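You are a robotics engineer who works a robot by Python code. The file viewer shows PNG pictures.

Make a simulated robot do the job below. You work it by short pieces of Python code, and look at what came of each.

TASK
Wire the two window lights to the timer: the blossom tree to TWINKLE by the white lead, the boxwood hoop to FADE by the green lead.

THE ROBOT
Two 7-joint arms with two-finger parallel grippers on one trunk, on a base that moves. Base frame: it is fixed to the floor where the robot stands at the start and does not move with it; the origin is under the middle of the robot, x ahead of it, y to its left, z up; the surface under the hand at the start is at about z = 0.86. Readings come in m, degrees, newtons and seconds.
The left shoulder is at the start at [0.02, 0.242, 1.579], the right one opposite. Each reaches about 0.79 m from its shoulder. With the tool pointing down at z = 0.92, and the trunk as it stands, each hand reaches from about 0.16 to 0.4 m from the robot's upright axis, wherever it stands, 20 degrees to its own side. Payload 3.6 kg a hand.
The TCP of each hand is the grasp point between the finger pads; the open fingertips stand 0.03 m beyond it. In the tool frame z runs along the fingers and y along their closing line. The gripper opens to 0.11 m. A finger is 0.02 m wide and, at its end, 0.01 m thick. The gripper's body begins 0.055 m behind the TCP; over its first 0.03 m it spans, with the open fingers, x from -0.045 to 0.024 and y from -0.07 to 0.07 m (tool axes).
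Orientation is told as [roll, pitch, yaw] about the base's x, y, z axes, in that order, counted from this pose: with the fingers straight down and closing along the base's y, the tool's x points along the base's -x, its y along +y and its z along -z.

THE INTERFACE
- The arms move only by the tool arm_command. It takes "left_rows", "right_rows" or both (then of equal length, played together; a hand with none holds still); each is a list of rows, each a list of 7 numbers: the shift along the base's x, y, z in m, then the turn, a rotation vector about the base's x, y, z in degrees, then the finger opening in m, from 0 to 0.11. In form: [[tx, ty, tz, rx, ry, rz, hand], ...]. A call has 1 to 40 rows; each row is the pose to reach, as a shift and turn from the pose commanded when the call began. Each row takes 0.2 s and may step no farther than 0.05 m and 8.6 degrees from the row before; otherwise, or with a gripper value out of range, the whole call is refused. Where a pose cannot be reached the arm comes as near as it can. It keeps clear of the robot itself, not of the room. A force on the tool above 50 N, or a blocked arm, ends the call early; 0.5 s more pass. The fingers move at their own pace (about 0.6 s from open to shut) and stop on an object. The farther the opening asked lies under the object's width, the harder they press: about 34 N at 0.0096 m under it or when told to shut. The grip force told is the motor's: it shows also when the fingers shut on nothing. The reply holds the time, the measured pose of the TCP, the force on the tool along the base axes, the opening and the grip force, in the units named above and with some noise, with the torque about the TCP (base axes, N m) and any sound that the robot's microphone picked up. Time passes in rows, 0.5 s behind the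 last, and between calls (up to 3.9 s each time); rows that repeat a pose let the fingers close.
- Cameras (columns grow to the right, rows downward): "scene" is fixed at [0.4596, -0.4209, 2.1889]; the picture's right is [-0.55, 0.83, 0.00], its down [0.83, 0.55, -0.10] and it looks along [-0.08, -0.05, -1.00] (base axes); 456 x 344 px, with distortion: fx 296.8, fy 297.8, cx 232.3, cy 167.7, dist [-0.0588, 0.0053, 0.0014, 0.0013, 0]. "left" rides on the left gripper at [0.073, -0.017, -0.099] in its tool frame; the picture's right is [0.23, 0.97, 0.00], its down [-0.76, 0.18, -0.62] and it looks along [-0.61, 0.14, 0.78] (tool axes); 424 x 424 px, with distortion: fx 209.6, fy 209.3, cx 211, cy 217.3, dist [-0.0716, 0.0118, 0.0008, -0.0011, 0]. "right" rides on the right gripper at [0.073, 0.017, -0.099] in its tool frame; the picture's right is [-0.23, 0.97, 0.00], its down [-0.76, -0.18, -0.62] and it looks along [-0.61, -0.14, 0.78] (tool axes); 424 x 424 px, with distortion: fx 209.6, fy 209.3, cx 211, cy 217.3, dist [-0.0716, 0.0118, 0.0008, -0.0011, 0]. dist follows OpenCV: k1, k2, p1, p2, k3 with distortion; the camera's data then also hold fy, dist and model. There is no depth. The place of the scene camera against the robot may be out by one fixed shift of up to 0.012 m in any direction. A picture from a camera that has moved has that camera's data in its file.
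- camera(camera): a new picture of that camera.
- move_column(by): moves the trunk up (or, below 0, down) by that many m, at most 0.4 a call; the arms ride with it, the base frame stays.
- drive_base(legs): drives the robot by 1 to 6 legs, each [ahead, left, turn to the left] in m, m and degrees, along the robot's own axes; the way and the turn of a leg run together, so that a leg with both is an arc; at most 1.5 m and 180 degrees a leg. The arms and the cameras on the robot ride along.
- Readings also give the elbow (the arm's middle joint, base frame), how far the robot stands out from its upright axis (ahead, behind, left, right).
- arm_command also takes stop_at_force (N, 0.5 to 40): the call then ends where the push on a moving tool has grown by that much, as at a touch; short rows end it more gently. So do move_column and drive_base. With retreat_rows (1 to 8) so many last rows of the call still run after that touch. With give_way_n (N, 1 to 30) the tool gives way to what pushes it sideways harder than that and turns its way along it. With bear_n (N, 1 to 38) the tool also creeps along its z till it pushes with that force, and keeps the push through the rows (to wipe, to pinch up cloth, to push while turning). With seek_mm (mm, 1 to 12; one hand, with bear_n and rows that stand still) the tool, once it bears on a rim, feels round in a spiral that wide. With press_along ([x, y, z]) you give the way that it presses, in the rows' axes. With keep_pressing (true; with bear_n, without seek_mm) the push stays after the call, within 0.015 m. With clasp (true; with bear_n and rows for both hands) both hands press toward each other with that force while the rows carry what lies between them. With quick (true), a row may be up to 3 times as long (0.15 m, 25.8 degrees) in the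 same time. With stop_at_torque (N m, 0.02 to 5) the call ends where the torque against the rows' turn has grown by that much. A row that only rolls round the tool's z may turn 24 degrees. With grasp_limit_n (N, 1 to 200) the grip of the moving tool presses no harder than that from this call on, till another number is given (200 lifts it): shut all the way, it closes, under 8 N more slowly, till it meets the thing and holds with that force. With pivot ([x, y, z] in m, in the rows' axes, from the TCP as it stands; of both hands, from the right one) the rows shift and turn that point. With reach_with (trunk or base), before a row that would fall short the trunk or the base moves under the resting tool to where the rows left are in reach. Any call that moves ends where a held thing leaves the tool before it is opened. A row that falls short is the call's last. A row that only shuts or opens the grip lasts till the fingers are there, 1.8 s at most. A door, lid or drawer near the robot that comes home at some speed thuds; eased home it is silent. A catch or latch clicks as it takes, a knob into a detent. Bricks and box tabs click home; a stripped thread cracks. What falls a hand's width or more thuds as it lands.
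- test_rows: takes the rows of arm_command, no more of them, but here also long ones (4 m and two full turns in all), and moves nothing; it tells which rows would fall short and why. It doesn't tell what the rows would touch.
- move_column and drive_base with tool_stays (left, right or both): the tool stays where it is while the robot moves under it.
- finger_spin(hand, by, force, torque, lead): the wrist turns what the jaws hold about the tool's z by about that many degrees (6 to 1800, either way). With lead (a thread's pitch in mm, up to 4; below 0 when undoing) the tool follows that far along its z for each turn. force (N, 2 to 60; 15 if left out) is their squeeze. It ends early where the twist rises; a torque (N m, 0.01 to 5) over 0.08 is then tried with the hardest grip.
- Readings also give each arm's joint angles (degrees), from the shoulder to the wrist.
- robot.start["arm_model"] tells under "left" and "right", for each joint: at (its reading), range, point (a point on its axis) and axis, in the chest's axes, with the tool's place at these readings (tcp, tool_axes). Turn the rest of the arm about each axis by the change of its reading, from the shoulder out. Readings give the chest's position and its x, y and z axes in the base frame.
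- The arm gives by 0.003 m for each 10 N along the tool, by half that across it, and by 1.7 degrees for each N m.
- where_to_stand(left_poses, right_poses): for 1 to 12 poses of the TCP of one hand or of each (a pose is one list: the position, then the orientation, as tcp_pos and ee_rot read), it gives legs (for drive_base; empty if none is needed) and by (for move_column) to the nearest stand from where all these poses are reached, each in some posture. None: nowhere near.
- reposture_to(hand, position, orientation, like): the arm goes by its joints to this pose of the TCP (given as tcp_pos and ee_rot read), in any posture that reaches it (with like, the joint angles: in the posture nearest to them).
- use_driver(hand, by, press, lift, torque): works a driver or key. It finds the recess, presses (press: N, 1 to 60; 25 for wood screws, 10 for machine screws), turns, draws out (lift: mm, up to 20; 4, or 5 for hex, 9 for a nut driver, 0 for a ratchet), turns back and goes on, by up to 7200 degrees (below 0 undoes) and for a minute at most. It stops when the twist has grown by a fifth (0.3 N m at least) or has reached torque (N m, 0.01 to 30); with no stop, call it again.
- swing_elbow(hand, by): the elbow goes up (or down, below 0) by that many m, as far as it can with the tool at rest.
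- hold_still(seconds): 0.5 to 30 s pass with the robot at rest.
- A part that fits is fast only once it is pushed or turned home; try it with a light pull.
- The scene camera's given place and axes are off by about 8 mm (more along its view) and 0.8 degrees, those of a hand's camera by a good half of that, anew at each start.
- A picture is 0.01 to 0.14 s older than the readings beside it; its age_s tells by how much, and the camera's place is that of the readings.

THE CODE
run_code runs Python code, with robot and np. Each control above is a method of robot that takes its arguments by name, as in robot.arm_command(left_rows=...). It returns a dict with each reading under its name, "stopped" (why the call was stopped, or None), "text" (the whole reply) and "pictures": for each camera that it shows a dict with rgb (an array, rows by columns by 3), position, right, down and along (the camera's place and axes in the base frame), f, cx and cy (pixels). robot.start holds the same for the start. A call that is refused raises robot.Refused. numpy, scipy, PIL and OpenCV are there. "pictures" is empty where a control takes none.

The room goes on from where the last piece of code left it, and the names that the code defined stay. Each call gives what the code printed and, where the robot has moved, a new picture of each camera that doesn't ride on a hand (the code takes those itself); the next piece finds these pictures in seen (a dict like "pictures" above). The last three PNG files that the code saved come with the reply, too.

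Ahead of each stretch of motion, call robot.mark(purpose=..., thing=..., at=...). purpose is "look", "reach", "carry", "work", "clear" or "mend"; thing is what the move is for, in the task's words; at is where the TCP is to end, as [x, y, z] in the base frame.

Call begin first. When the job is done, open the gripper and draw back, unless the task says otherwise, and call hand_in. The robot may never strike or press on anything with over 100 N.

Request:
begin()

```text
The code runs in /workdir/runs/start0.
time: 0.0
left_tcp_pos: [0.3996, 0.1, 1.1415]
left_ee_rot: [0.0, -0.1, 0.0]
left_wrist_force: [0.3, 0.3, -0.5]
left_moment: [0.04, -0.01, -0.01]
left_grip_width: 0.1099
left_gripper_force: 0.1
left_joint angles: [15.6, -6.5, -18.9, 87.4, 46.8, -131.3, 67.5]
left_elbow: [0.1295, 0.1947, 1.291]
right_tcp_pos: [0.403, -0.31, 1.1633]
right_ee_rot: [0.0, 0.0, 0.0]
right_wrist_force: [0.6, -0.5, -0.4]
right_moment: [-0.02, -0.01, 0.04]
right_grip_width: 0.1099
right_gripper_force: 0.1
right_joint angles: [18.0, -9.1, 22.3, 94.9, 112.0, 137.9, 103.6]
right_elbow: [0.1427, -0.2035, 1.2926]
trunk travel left (down, up): [-0.692, 0.071]
robot x, y, heading: [0.0001, -0.0011, -0.2]
stands out: [0.456, 0.283, 0.301, 0.381]
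chest position: [0.0017, -0.0004, 1.5788]
chest axes: [[1.0, 0.0, -0.0017], [0.0, 1.0, 0.0001], [0.0017, -0.0001, 1.0]]
at 0 s; pictures: scene
```

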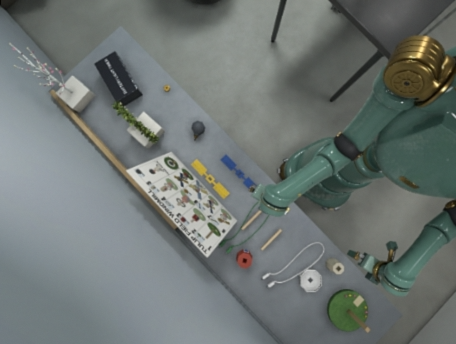

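```python
from PIL import Image
import cv2, json
print(robot.start.keys())
print({k:v for k,v in robot.start.items() if k not in ('pictures','text')})
pics={}
for c in ['scene','left','right']:
    r=robot.camera(camera=c)
    p=r['pictures'][c]
    pics[c]=p
    print(c,{k:v for k,v in p.items() if k!='rgb'})
    im=Image.fromarray(p['rgb'])
    im=im.resize((im.width*3,im.height*3),Image.LANCZOS)
    im.save(f'{c}0.png')
```

```text
dict_keys(['stopped', 'text', 'time', 'left_tcp_pos', 'left_ee_rot', 'left_wrist_force', 'left_moment', 'left_grip_width', 'left_gripper_force', 'left_joint angles', 'left_elbow', 'right_tcp_pos', 'right_ee_rot', 'right_wrist_force', 'right_moment', 'right_grip_width', 'right_gripper_force', 'right_joint angles', 'right_elbow', 'trunk travel left (down, up)', 'robot x, y, heading', 'stands out', 'chest position', 'chest axes', 'pictures', 'arm_model'])
{'stopped': None, 'time': 0.0, 'left_tcp_pos': [0.3996, 0.1, 1.1415], 'left_ee_rot': [0.0, -0.1, 0.0], 'left_wrist_force': [0.3, 0.3, -0.5], 'left_moment': [0.04, -0.01, -0.01], 'left_grip_width': 0.1099, 'left_gripper_force': 0.1, 'left_joint angles': [15.6, -6.5, -18.9, 87.4, 46.8, -131.3, 67.5], 'left_elbow': [0.1295, 0.1947, 1.291], 'right_tcp_pos': [0.403, -0.31, 1.1633], 'right_ee_rot': [0.0, 0.0, 0.0], 'right_wrist_force': [0.6, -0.5, -0.4], 'right_moment': [-0.02, -0.01, 0.04], 'right_grip_width': 0.1099, 'right_gripper_force': 0.1, 'right_joint angles': [18.0, -9.1, 22.3, 94.9, 112.0, 137.9, 103.6], 'right_elbow': [0.1427, -0.2035, 1.2926], 'trunk travel left (down, up)': [-0.692, 0.071], 'robot x, y, heading': [0.0001, -0.0011, -0.2], 'stands out': [0.456, 0.283, 0.301, 0.381], 'chest position': [0.0017, -0.0004, 1.5788], 'chest axes': [[1.0, 0.0, -0.0017], [0.0, 1.0, 0.0001], [0.0017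, -0.0001, 1.0]], 'arm_model': {'left': {'at': [15.56, -6.55, -18.9, 87.4, 46.81, -131.28, 67.53], 'range': [[-66.0, 170.0], [-23.0, 147.0], [-147.0, 147.0], [2.0, 144.0], [-164.0, 164.0], [-164.0, 164.0], [-172.0, 172.0]], 'point': [[0.0195, 0.1738, 0.0002], [0.0195, 0.2418, 0.0002], [0.0445, 0.2311, -0.0893], [0.129, 0.1968, -0.2899], [0.2197, 0.1638, -0.2955], [0.3984, 0.0999, -0.2473], [0.3985, 0.0999, -0.3023]], 'axis': [[0.0, -1.0, 0.0001], [0.9633, 0.0, 0.2686], [-0.2668, 0.1141, 0.957], [-0.341, -0.9399, 0.017], [-0.9126, 0.3266, -0.2459], [-0.801, -0.331, 0.4989], [-0.0016, 0.0, 1.0]], 'slides': [False, False, False, False, False, False, False], 'tcp': [0.3987, 0.0999, -0.4373], 'tool_axes': [[-1.0, 0.0, -0.0016], [0.0, 1.0, 0.0], [0.0016, 0.0, -1.0]]}, 'right': {'at': [17.98, -9.07, 22.28, 94.85, 112.04, 137.9, 103.63], 'range': [[-66.0, 170.0], [-23.0, 147.0], [-147.0, 147.0], [2.0, 144.0], [-164.0, 164.0], [-164.0, 164.0], [-172.0, 172.0]], 'point': [[0.0195, -0.1736, 0.0003], [0.0195, -0.2416, 0.0003], [0.0481, -0.2269, -0.0876], [0.1409, -0.2034, -0.2861], [0.2321, -0.2353, -0.2844], [0.4024, -0.311, -0.2242], [0.4025, -0.311, -0.2792]], 'axis': [[0.0, -1.0, 0.0001], [-0.9511, 0.0, -0.309], [0.3051, 0.1575, -0.9392], [-0.3155, -0.9138, -0.2558], [0.8695, -0.3864, 0.3078], [0.8425, 0.2043, -0.4985], [0.0019, 0.0002, -1.0]], 'slides': [False, False, False, False, False, False, False], 'tcp': [0.4028, -0.311, -0.4142], 'tool_axes': [[-1.0, -0.0001, -0.0019], [-0.0001, 1.0, 0.0002], [0.0019, 0.0002, -1.0]]}}}
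scene {'position': array([ 0.4596, -0.4209,  2.1889]), 'right': array([-0.5507,  0.8347,  0.    ]), 'down': array([ 0.8306,  0.548 , -0.0989]), 'along': array([-0.0825, -0.0544, -0.9951]), 'f': 296.8, 'cx': 232.3, 'cy': 167.7, 'fy': 297.8, 'dist': array([-0.0588,  0.0053,  0.0014,  0.0013,  0.    ]), 'model': 'radial', 'age_s': 0.117}
left {'position': array([0.3279, 0.0812, 1.2391]), 'right': array([-2.284e-01,  9.735e-01, -3.000e-04]), 'down': array([0.762 , 0.179 , 0.6223]), 'along': array([ 0.606 ,  0.1419, -0.7827]), 'f': 209.6, 'cx': 211.0, 'cy': 217.3, 'fy': 209.3, 'dist': array([-0.0716,  0.0118,  0.0008, -0.0011,  0.    ]), 'model': 'radial', 'age_s': 0.118}
right {'position': array([ 0.3299, -0.2929,  1.2625]), 'right': array([0.2288, 0.9735, 0.0014]), 'down': array([ 0.7613, -0.1798,  0.623 ]), 'along': array([ 0.6067, -0.1415, -0.7822]), 'f': 209.6, 'cx': 211.0, 'cy': 217.3, 'fy': 209.3, 'dist': array([-0.0716,  0.0118,  0.0008, -0.0011,  0.    ]), 'model': 'radial', 'age_s': 0.107}
at 0 s; pictures: scene0.png, left0.png, right0.png
```

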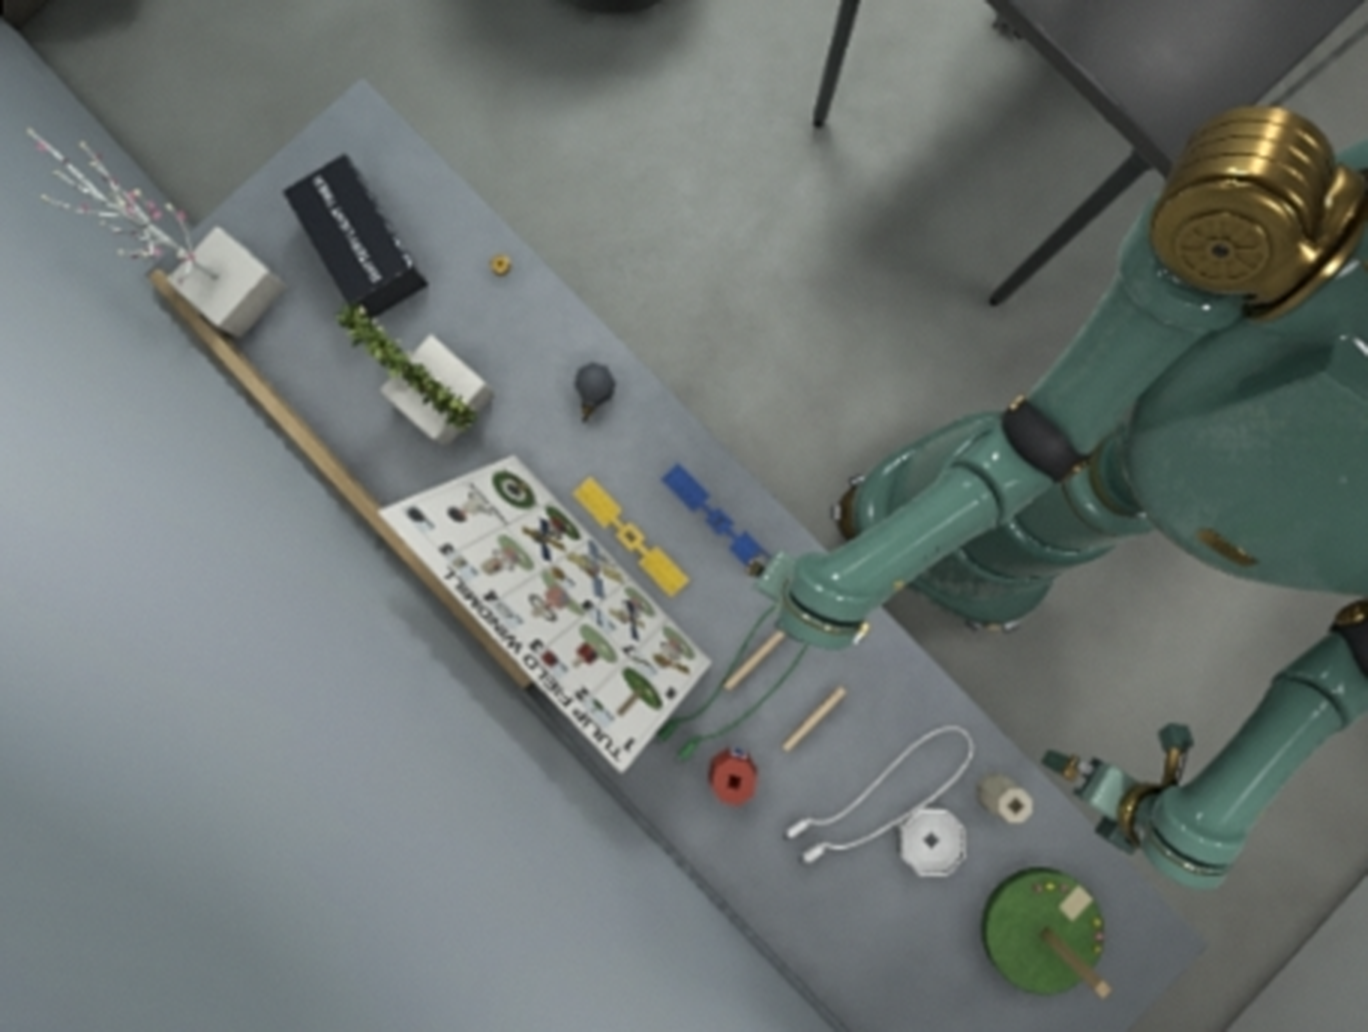

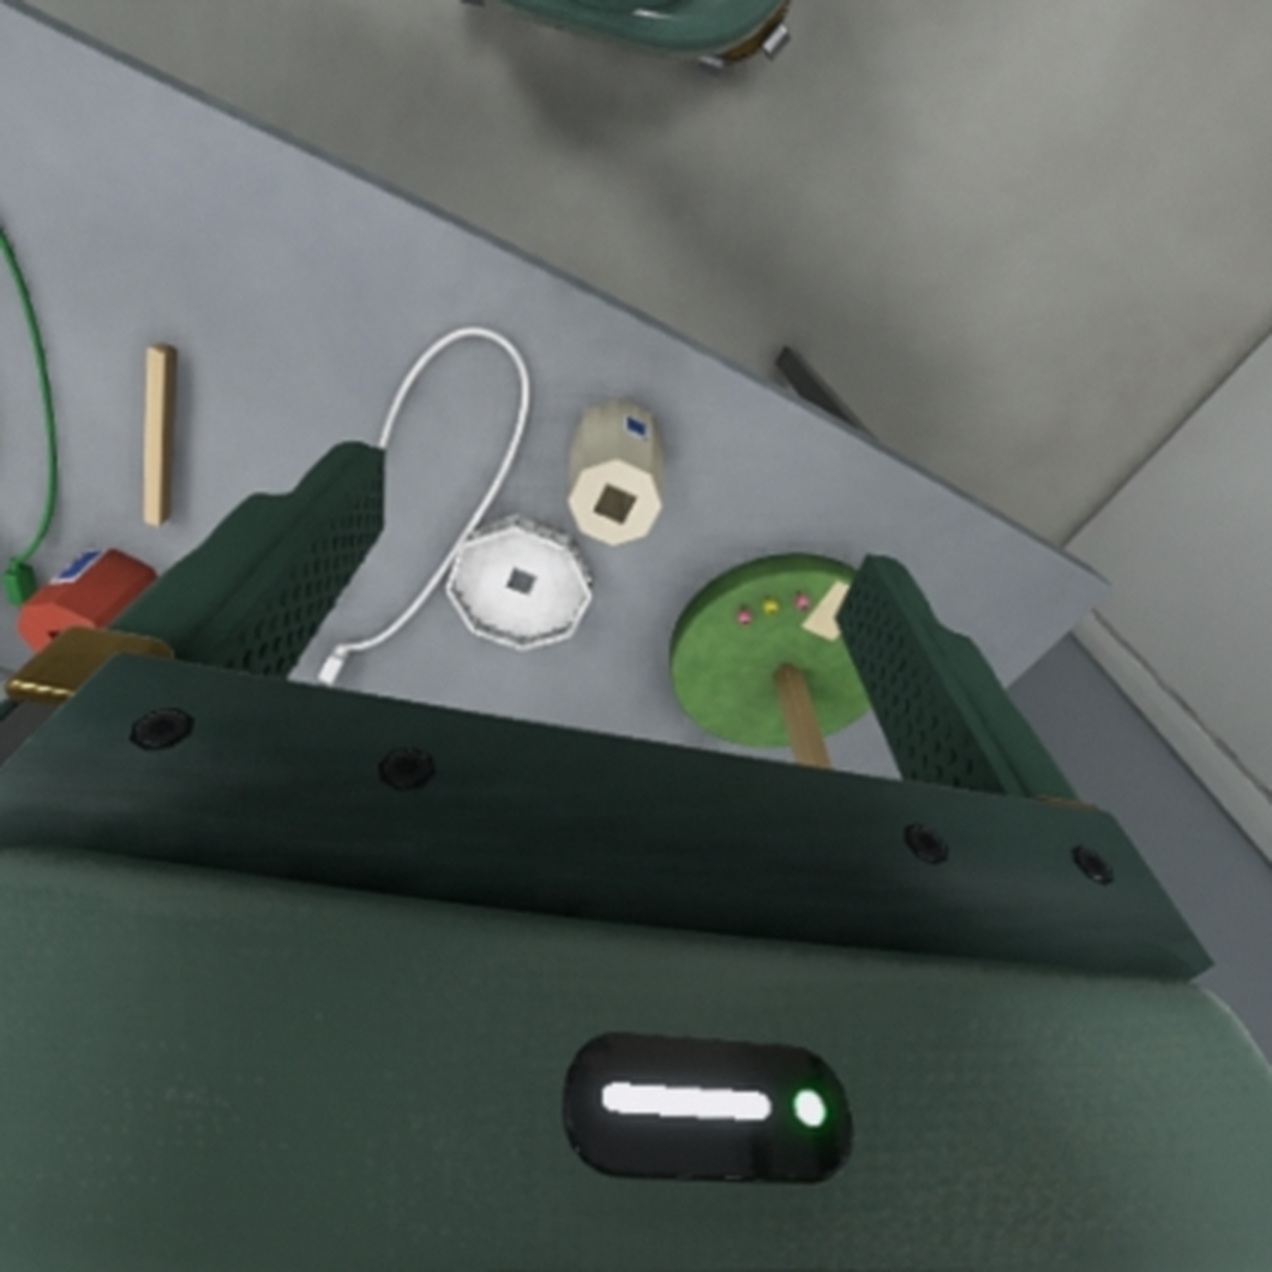

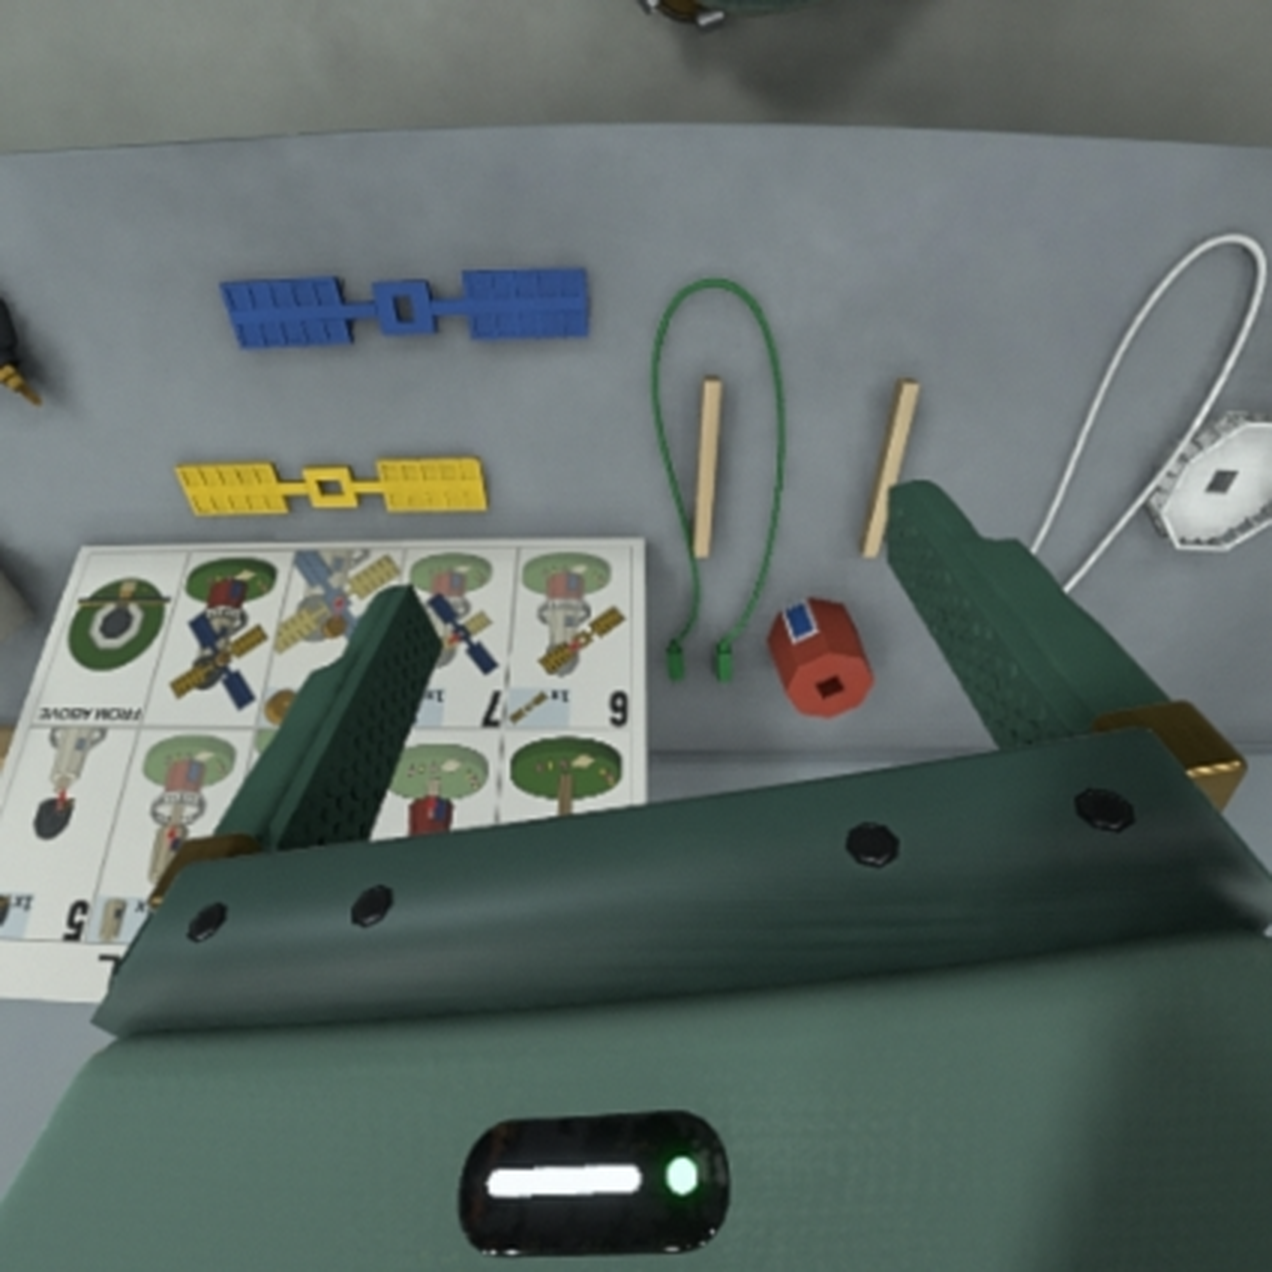

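```python
def K_of(p): return np.array([[p['f'],0,p['cx']],[0,p['fy'],p['cy']],[0,0,1.]])
def R_of(p): return np.stack([p['right'],p['down'],p['along']],1)
def ray(p,u,v):
    n=cv2.undistortPointsIter(np.array([[[u,v]]],float),K_of(p),np.array(p['dist'],float),None,None,(3,100,1e-9))[0,0]
    d=R_of(p)@np.array([n[0],n[1],1.]); return d/np.linalg.norm(d)
def onz(p,u,v,z):
    d=ray(p,u,v); o=np.array(p['position']); return o+d*(z-o[2])/d[2]
def proj(p,P):
    P=np.atleast_2d(np.array(P,float)); q=(P-np.array(p['position']))@np.linalg.inv(R_of(p)).T
    uv,_=cv2.projectPoints(q.reshape(-1,1,3),np.zeros(3),np.zeros(3),K_of(p),np.array(p['dist'],float))
    return uv.reshape(-1,2)
def tri(obs):
    A=np.zeros((3,3));b=np.zeros(3)
    for p,u,v in obs:
        d=ray(p,u,v);M=np.eye(3)-np.outer(d,d);A+=M;b+=M@np.array(p['position'])
    X=np.linalg.solve(A,b)
    return X,[np.round(proj(p,X)[0]-[u,v],1) for p,u,v in obs]
def ortho(p,x0,x1,y0,y1,z,res,name,step=0.05):
    # up = +x, left = +y
    xs=np.arange(x1,x0,-res); ys=np.arange(y1,y0,-res)
    X,Y=np.meshgrid(xs,ys,indexing='ij')
    P=np.stack([X,Y,np.full_like(X,z)],-1).reshape(-1,3)
    uv=proj(p,P).reshape(len(xs),len(ys),2).astype(np.float32)
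    im=cv2.remap(p['rgb'],uv[...,0],uv[...,1],cv2.INTER_CUBIC)
    im=np.ascontiguousarray(im)
    if step:
        for x in np.arange(np.ceil(x0/step)*step,x1,step):
            r=int(round((x1-x)/res)); im[min(r,len(xs)-1),::6]=(255,255,0); cv2.putText(im,f'{x:.2f}',(2,r-2),0,0.4,(255,0,0),1)
        for y in np.arange(np.ceil(y0/step)*step,y1,step):
            c=int(round((y1-y)/res)); im[::6,min(c,len(ys)-1)]=(255,255,0); cv2.putText(im,f'{y:.2f}',(c+2,12),0,0.35,(255,0,0),1)
    if name: Image.fromarray(im).save(name)
    return im
def crop(p,u0,v0,u1,v1,s,name=None,gamma=1.0,grid=10):
    a=p['rgb'][v0:v1,u0:u1]
    if gamma!=1: a=(255*(a/255.)**gamma).astype(np.uint8)
    im=np.ascontiguousarray(cv2.resize(a,None,fx=s,fy=s,interpolation=cv2.INTER_CUBIC))
    if grid:
        for u in range((u0//grid+1)*grid,u1,grid):
            c=int((u-u0+.5)*s); cv2.line(im,(c,0),(c,8),(255,0,0),1); cv2.putText(im,str(u),(c-12,20),0,0.4,(255,0,0),1)
        for v in range((v0//grid+1)*grid,v1,grid):
            r=int((v-v0+.5)*s); cv2.line(im,(0,r),(8,r),(255,0,0),1); cv2.putText(im,str(v),(10,r+4),0,0.4,(255,0,0),1)
    if name: Image.fromarray(im).save(name)
    return im
ortho(pics['scene'],0.0,0.95,-1.4,0.5,0.86,0.0012,'top.png',0.1)
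crop(pics['scene'],5,30,185,170,8,'c1.png',0.6)
crop(pics['right'],200,80,300,240,8,'c2.png')
```

```text
at 0 s; pictures: top.png, c1.png, c2.png
```

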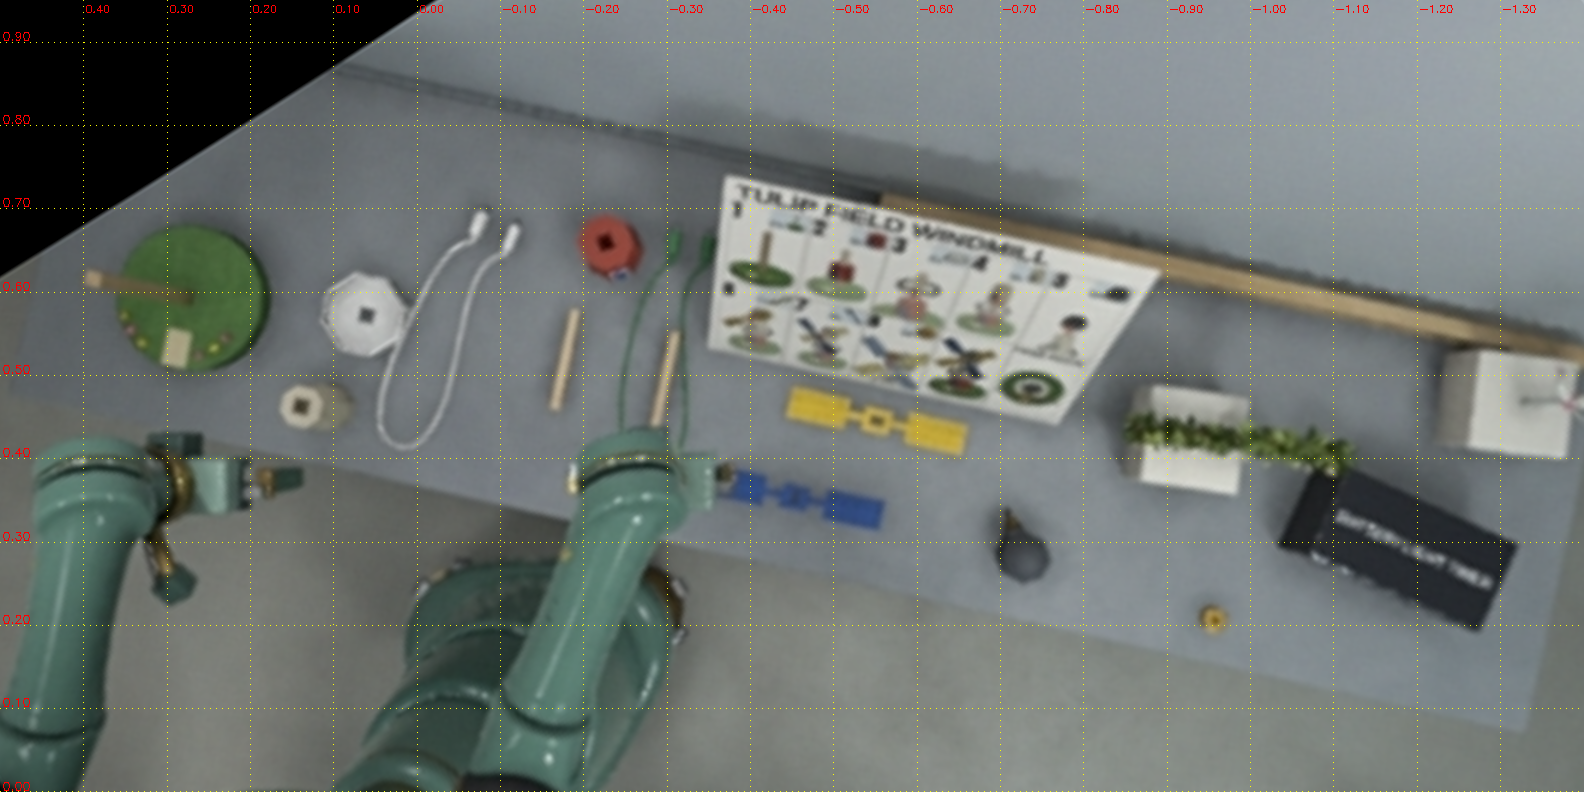

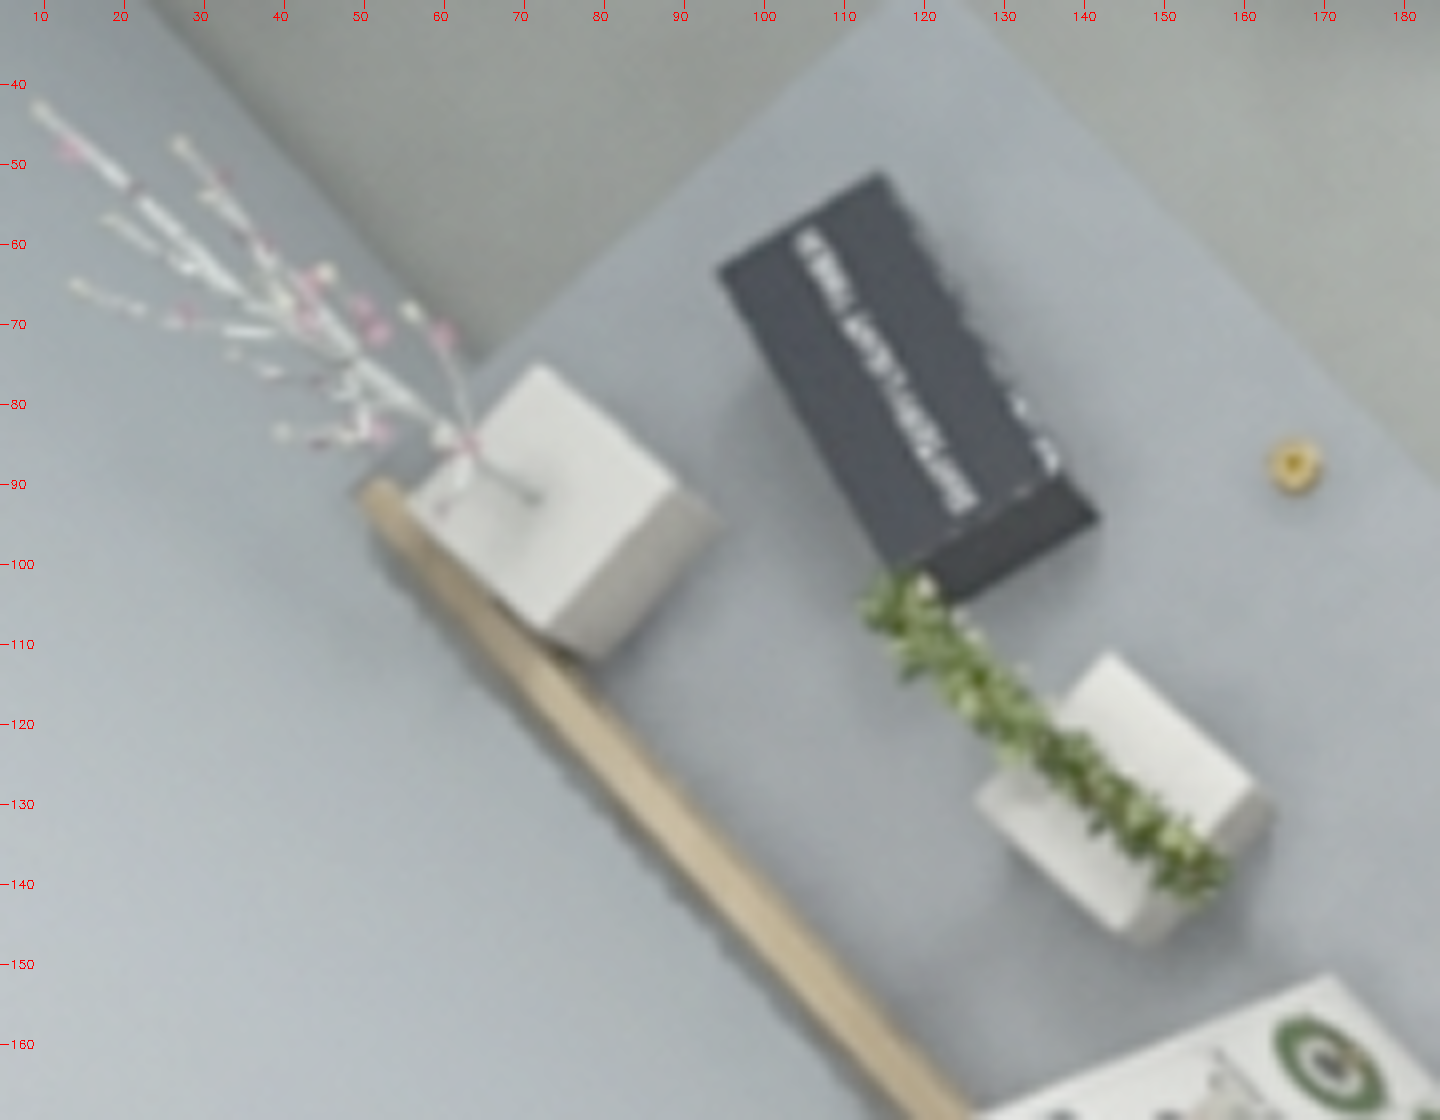

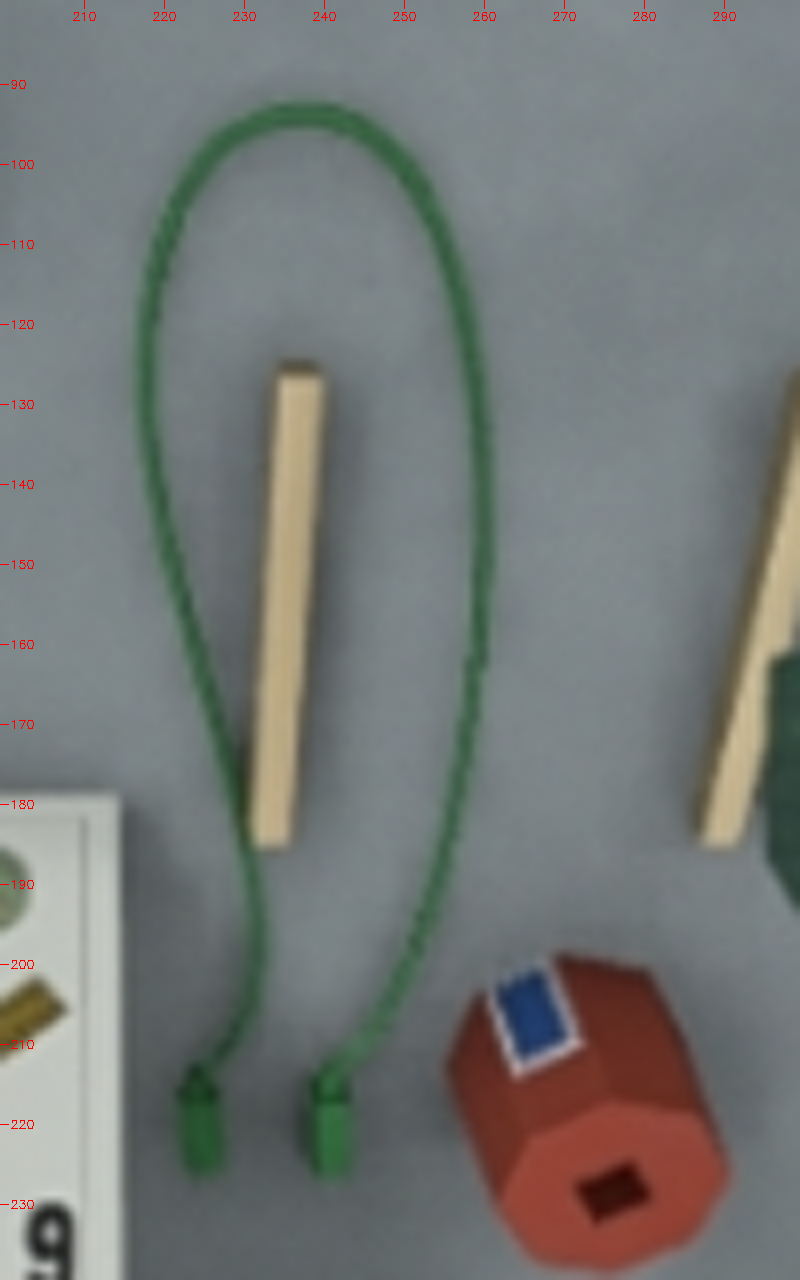

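```python
def snap(c,n=1):
    acc=None
    for i in range(n):
        p=robot.camera(camera=c)['pictures'][c]
        acc=p['rgb'].astype(float) if acc is None else acc+p['rgb']
    p=dict(p); p['f32']=acc/n; p['rgb']=np.clip(acc/n+.5,0,255).astype(np.uint8); return p
S0=snap('scene',12); L0=snap('left',6); R0=snap('right',6)
crop(S0,45,40,175,155,11,'c1.png',0.7)
crop(S0,205,225,290,300,14,'c2.png',0.8)
crop(L0,0,100,200,240,7,'c3.png',1.0)
def height(p,top,bot,z=0.86):
    B=onz(p,*bot,z)
    zs=np.linspace(z,z+.4,401); e=[np.linalg.norm(proj(p,[B[0],B[1],k])[0]-top) for k in zs]
    return B.round(3), round(zs[np.argmin(e)]-z,3), round(min(e),2)
print(height(S0,(136.5,88.5),(142,94.5)))
print(height(S0,(89,90),(95,95)))
print(height(S0,(161,127),(164.5,130.5)))
```

```text
(array([ 0.296, -1.034,  0.86 ]), np.float64(0.079), np.float64(0.19))
(array([ 0.419, -1.221,  0.86 ]), np.float64(0.062), np.float64(0.41))
(array([ 0.378, -0.847,  0.86 ]), np.float64(0.068), np.float64(0.03))
at 0 s; pictures: c1.png, c2.png, c3.png
```

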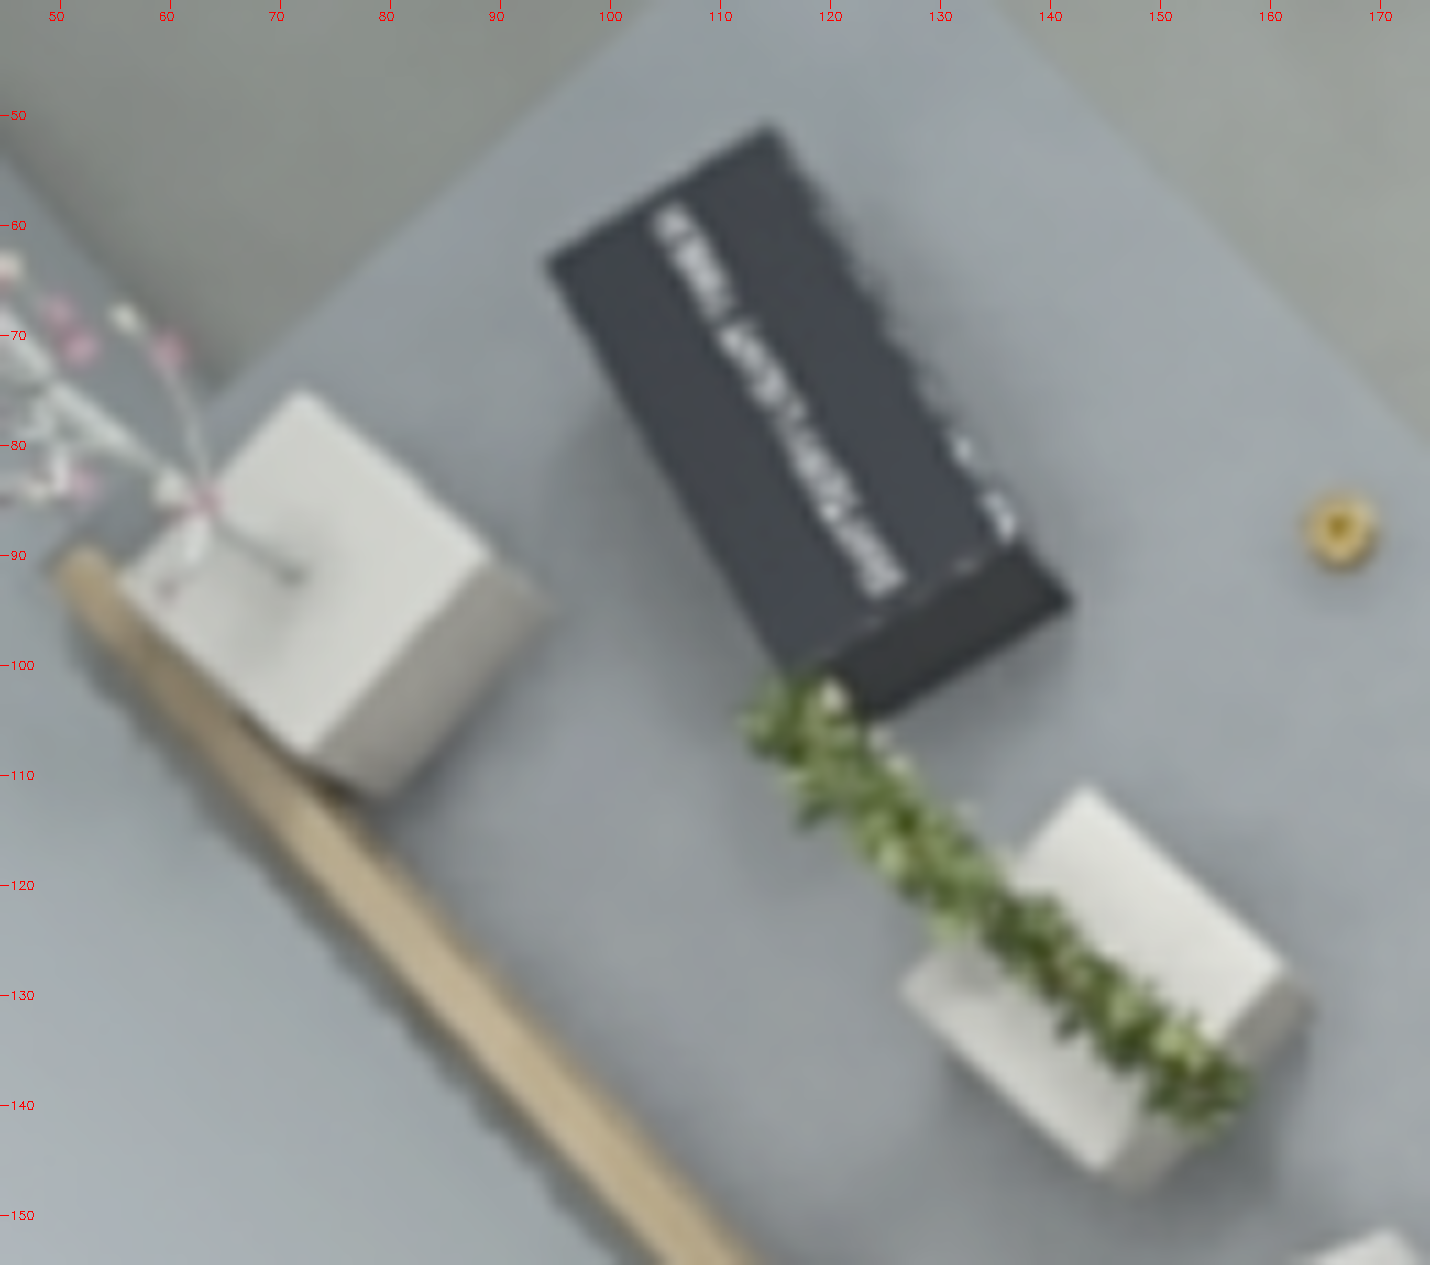

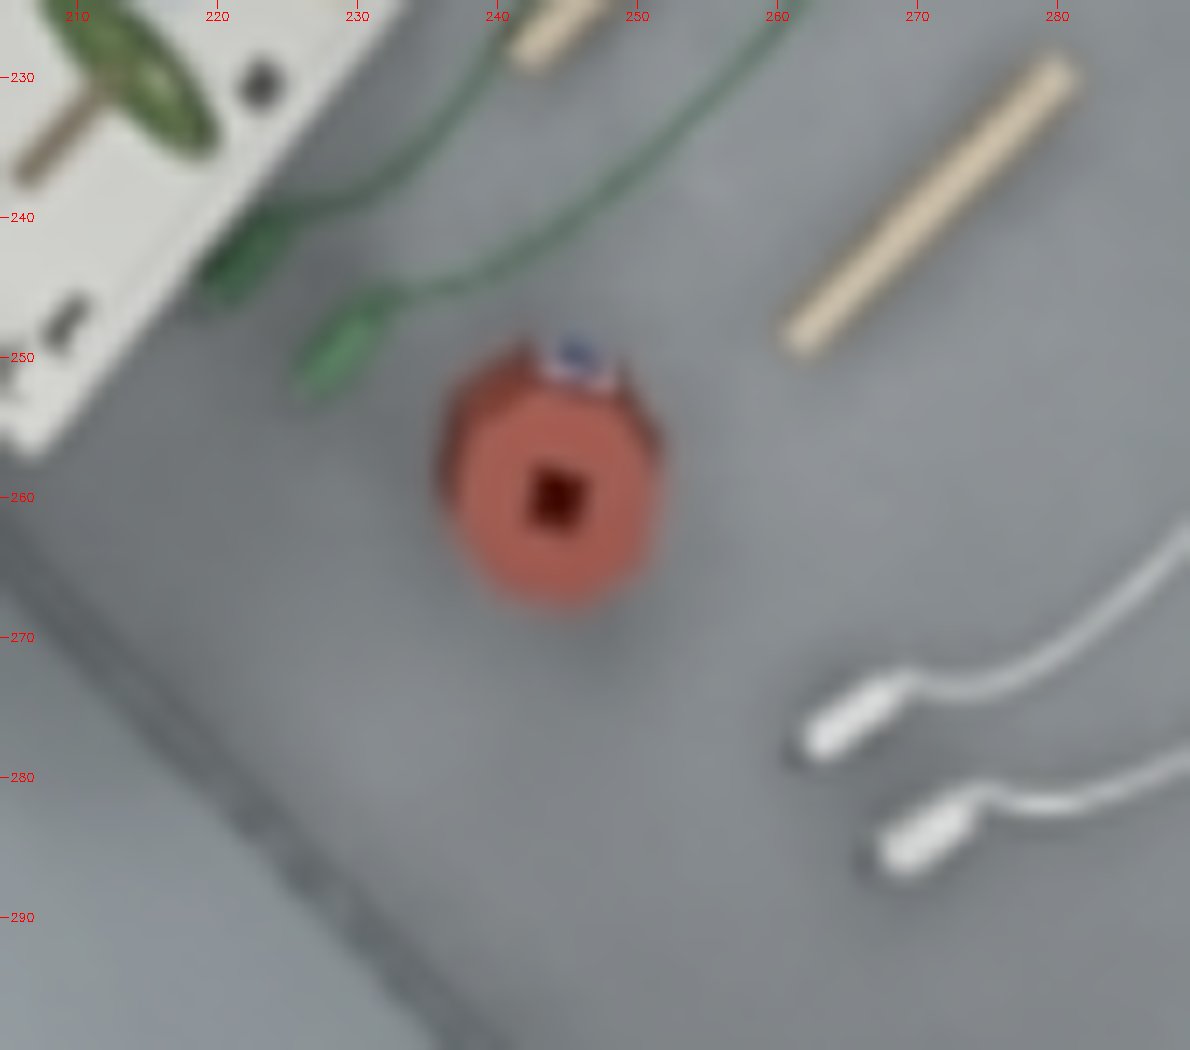

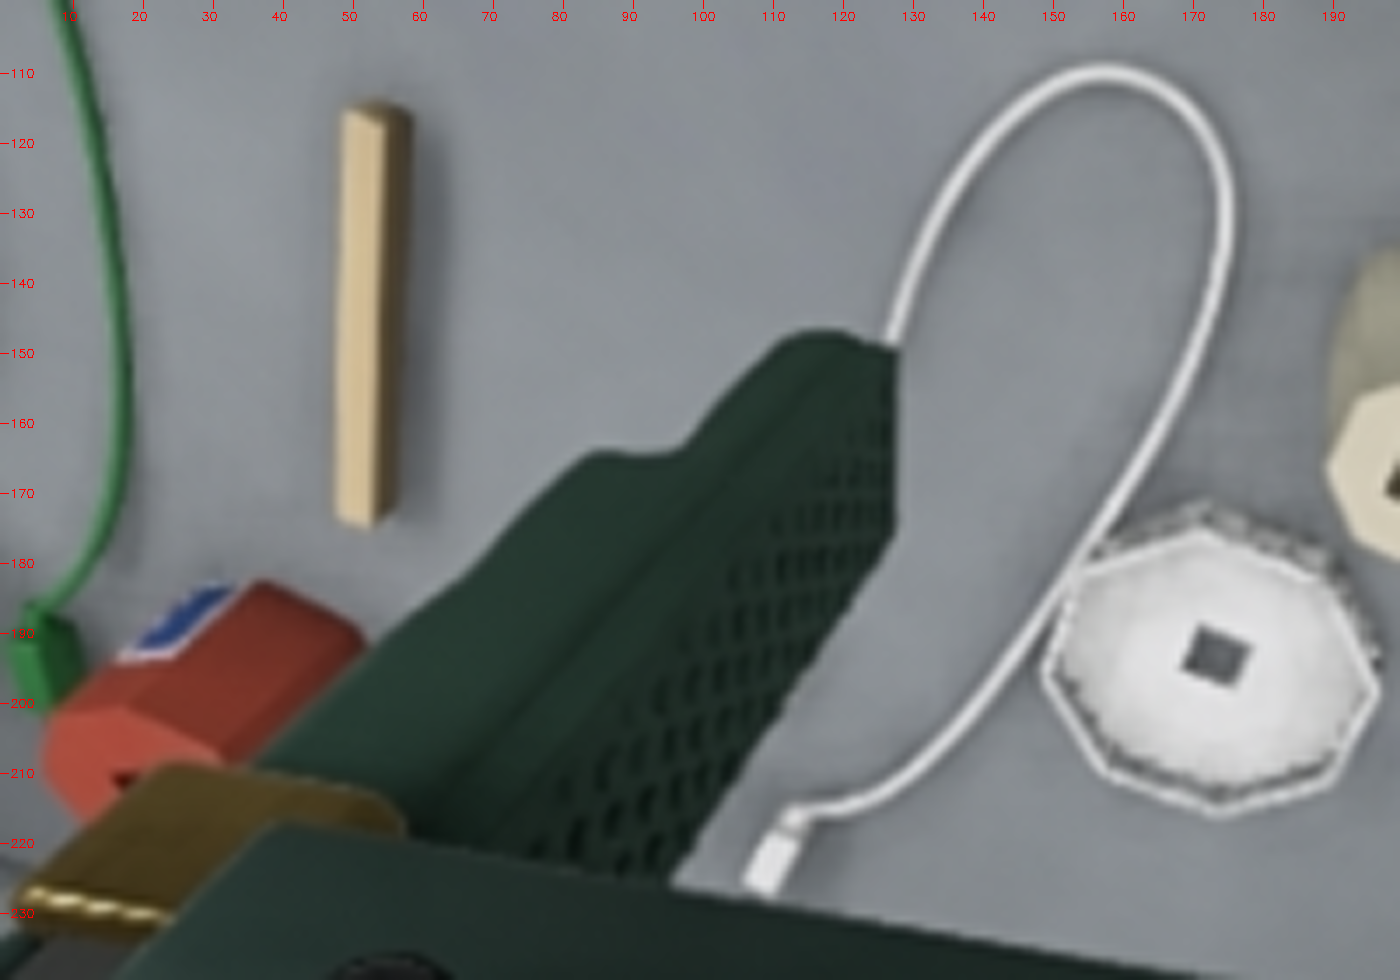

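```python
crop(R0,180,160,330,290,9,'c1.png')
crop(R0,0,150,424,360,3,'c2.png',0.7,20)
crop(L0,0,130,424,360,3,'c3.png',0.7,20)
# stick far end (top), red tower hole, white gallery hole, green left plug top centre
print('stick far',tri([(S0,261.5,249),(L0,50.8,174.3),(R0,289.7,185)]))
print('stick near',tri([(S0,280.3,229.5),(L0,51.7,115.3),(R0,302.5,126.5)]))
print('gallery',tri([(S0,310.2,280),(L0,173.2,193.3),(R0,406.7,160.3)]))
print('red',tri([(S0,244.3,260.2),(R0,276,228.7)]))
print('gplugL',tri([(S0,229,249),(R0,240.8,221.5),(L0,4,196)]))
print('gplugR',tri([(S0,222,243),(R0,224.6,221.8)]))
```

```text
stick far (array([ 0.57682775, -0.18628949,  0.87799892]), [array([1.1, 1. ]), array([-0.9,  1.1]), array([-2.8, -1.2])])
stick near (array([ 0.46115555, -0.16195822,  0.8757244 ]), [array([1.3, 0.9]), array([-1. ,  1.5]), array([-3.6, -1.2])])
gallery (array([0.57034707, 0.05761872, 0.87728526]), [array([0.4, 0. ]), array([-0.5,  2.2]), array([-1.2, -1.8])])
red (array([ 0.64846773, -0.23088767,  0.93134787]), [array([1.2, 0.7]), array([-2.7,  0.4])])
gplugL (array([ 0.65427717, -0.30324814,  0.87749188]), [array([1.2, 1. ]), array([-3.1, -0.5]), array([0. , 0.7])])
gplugR (array([ 0.65161179, -0.34194055,  0.87208924]), [array([1.2, 1.3]), array([-3.1, -0.2])])
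at 0 s; pictures: c1.png, c2.png, c3.png
```

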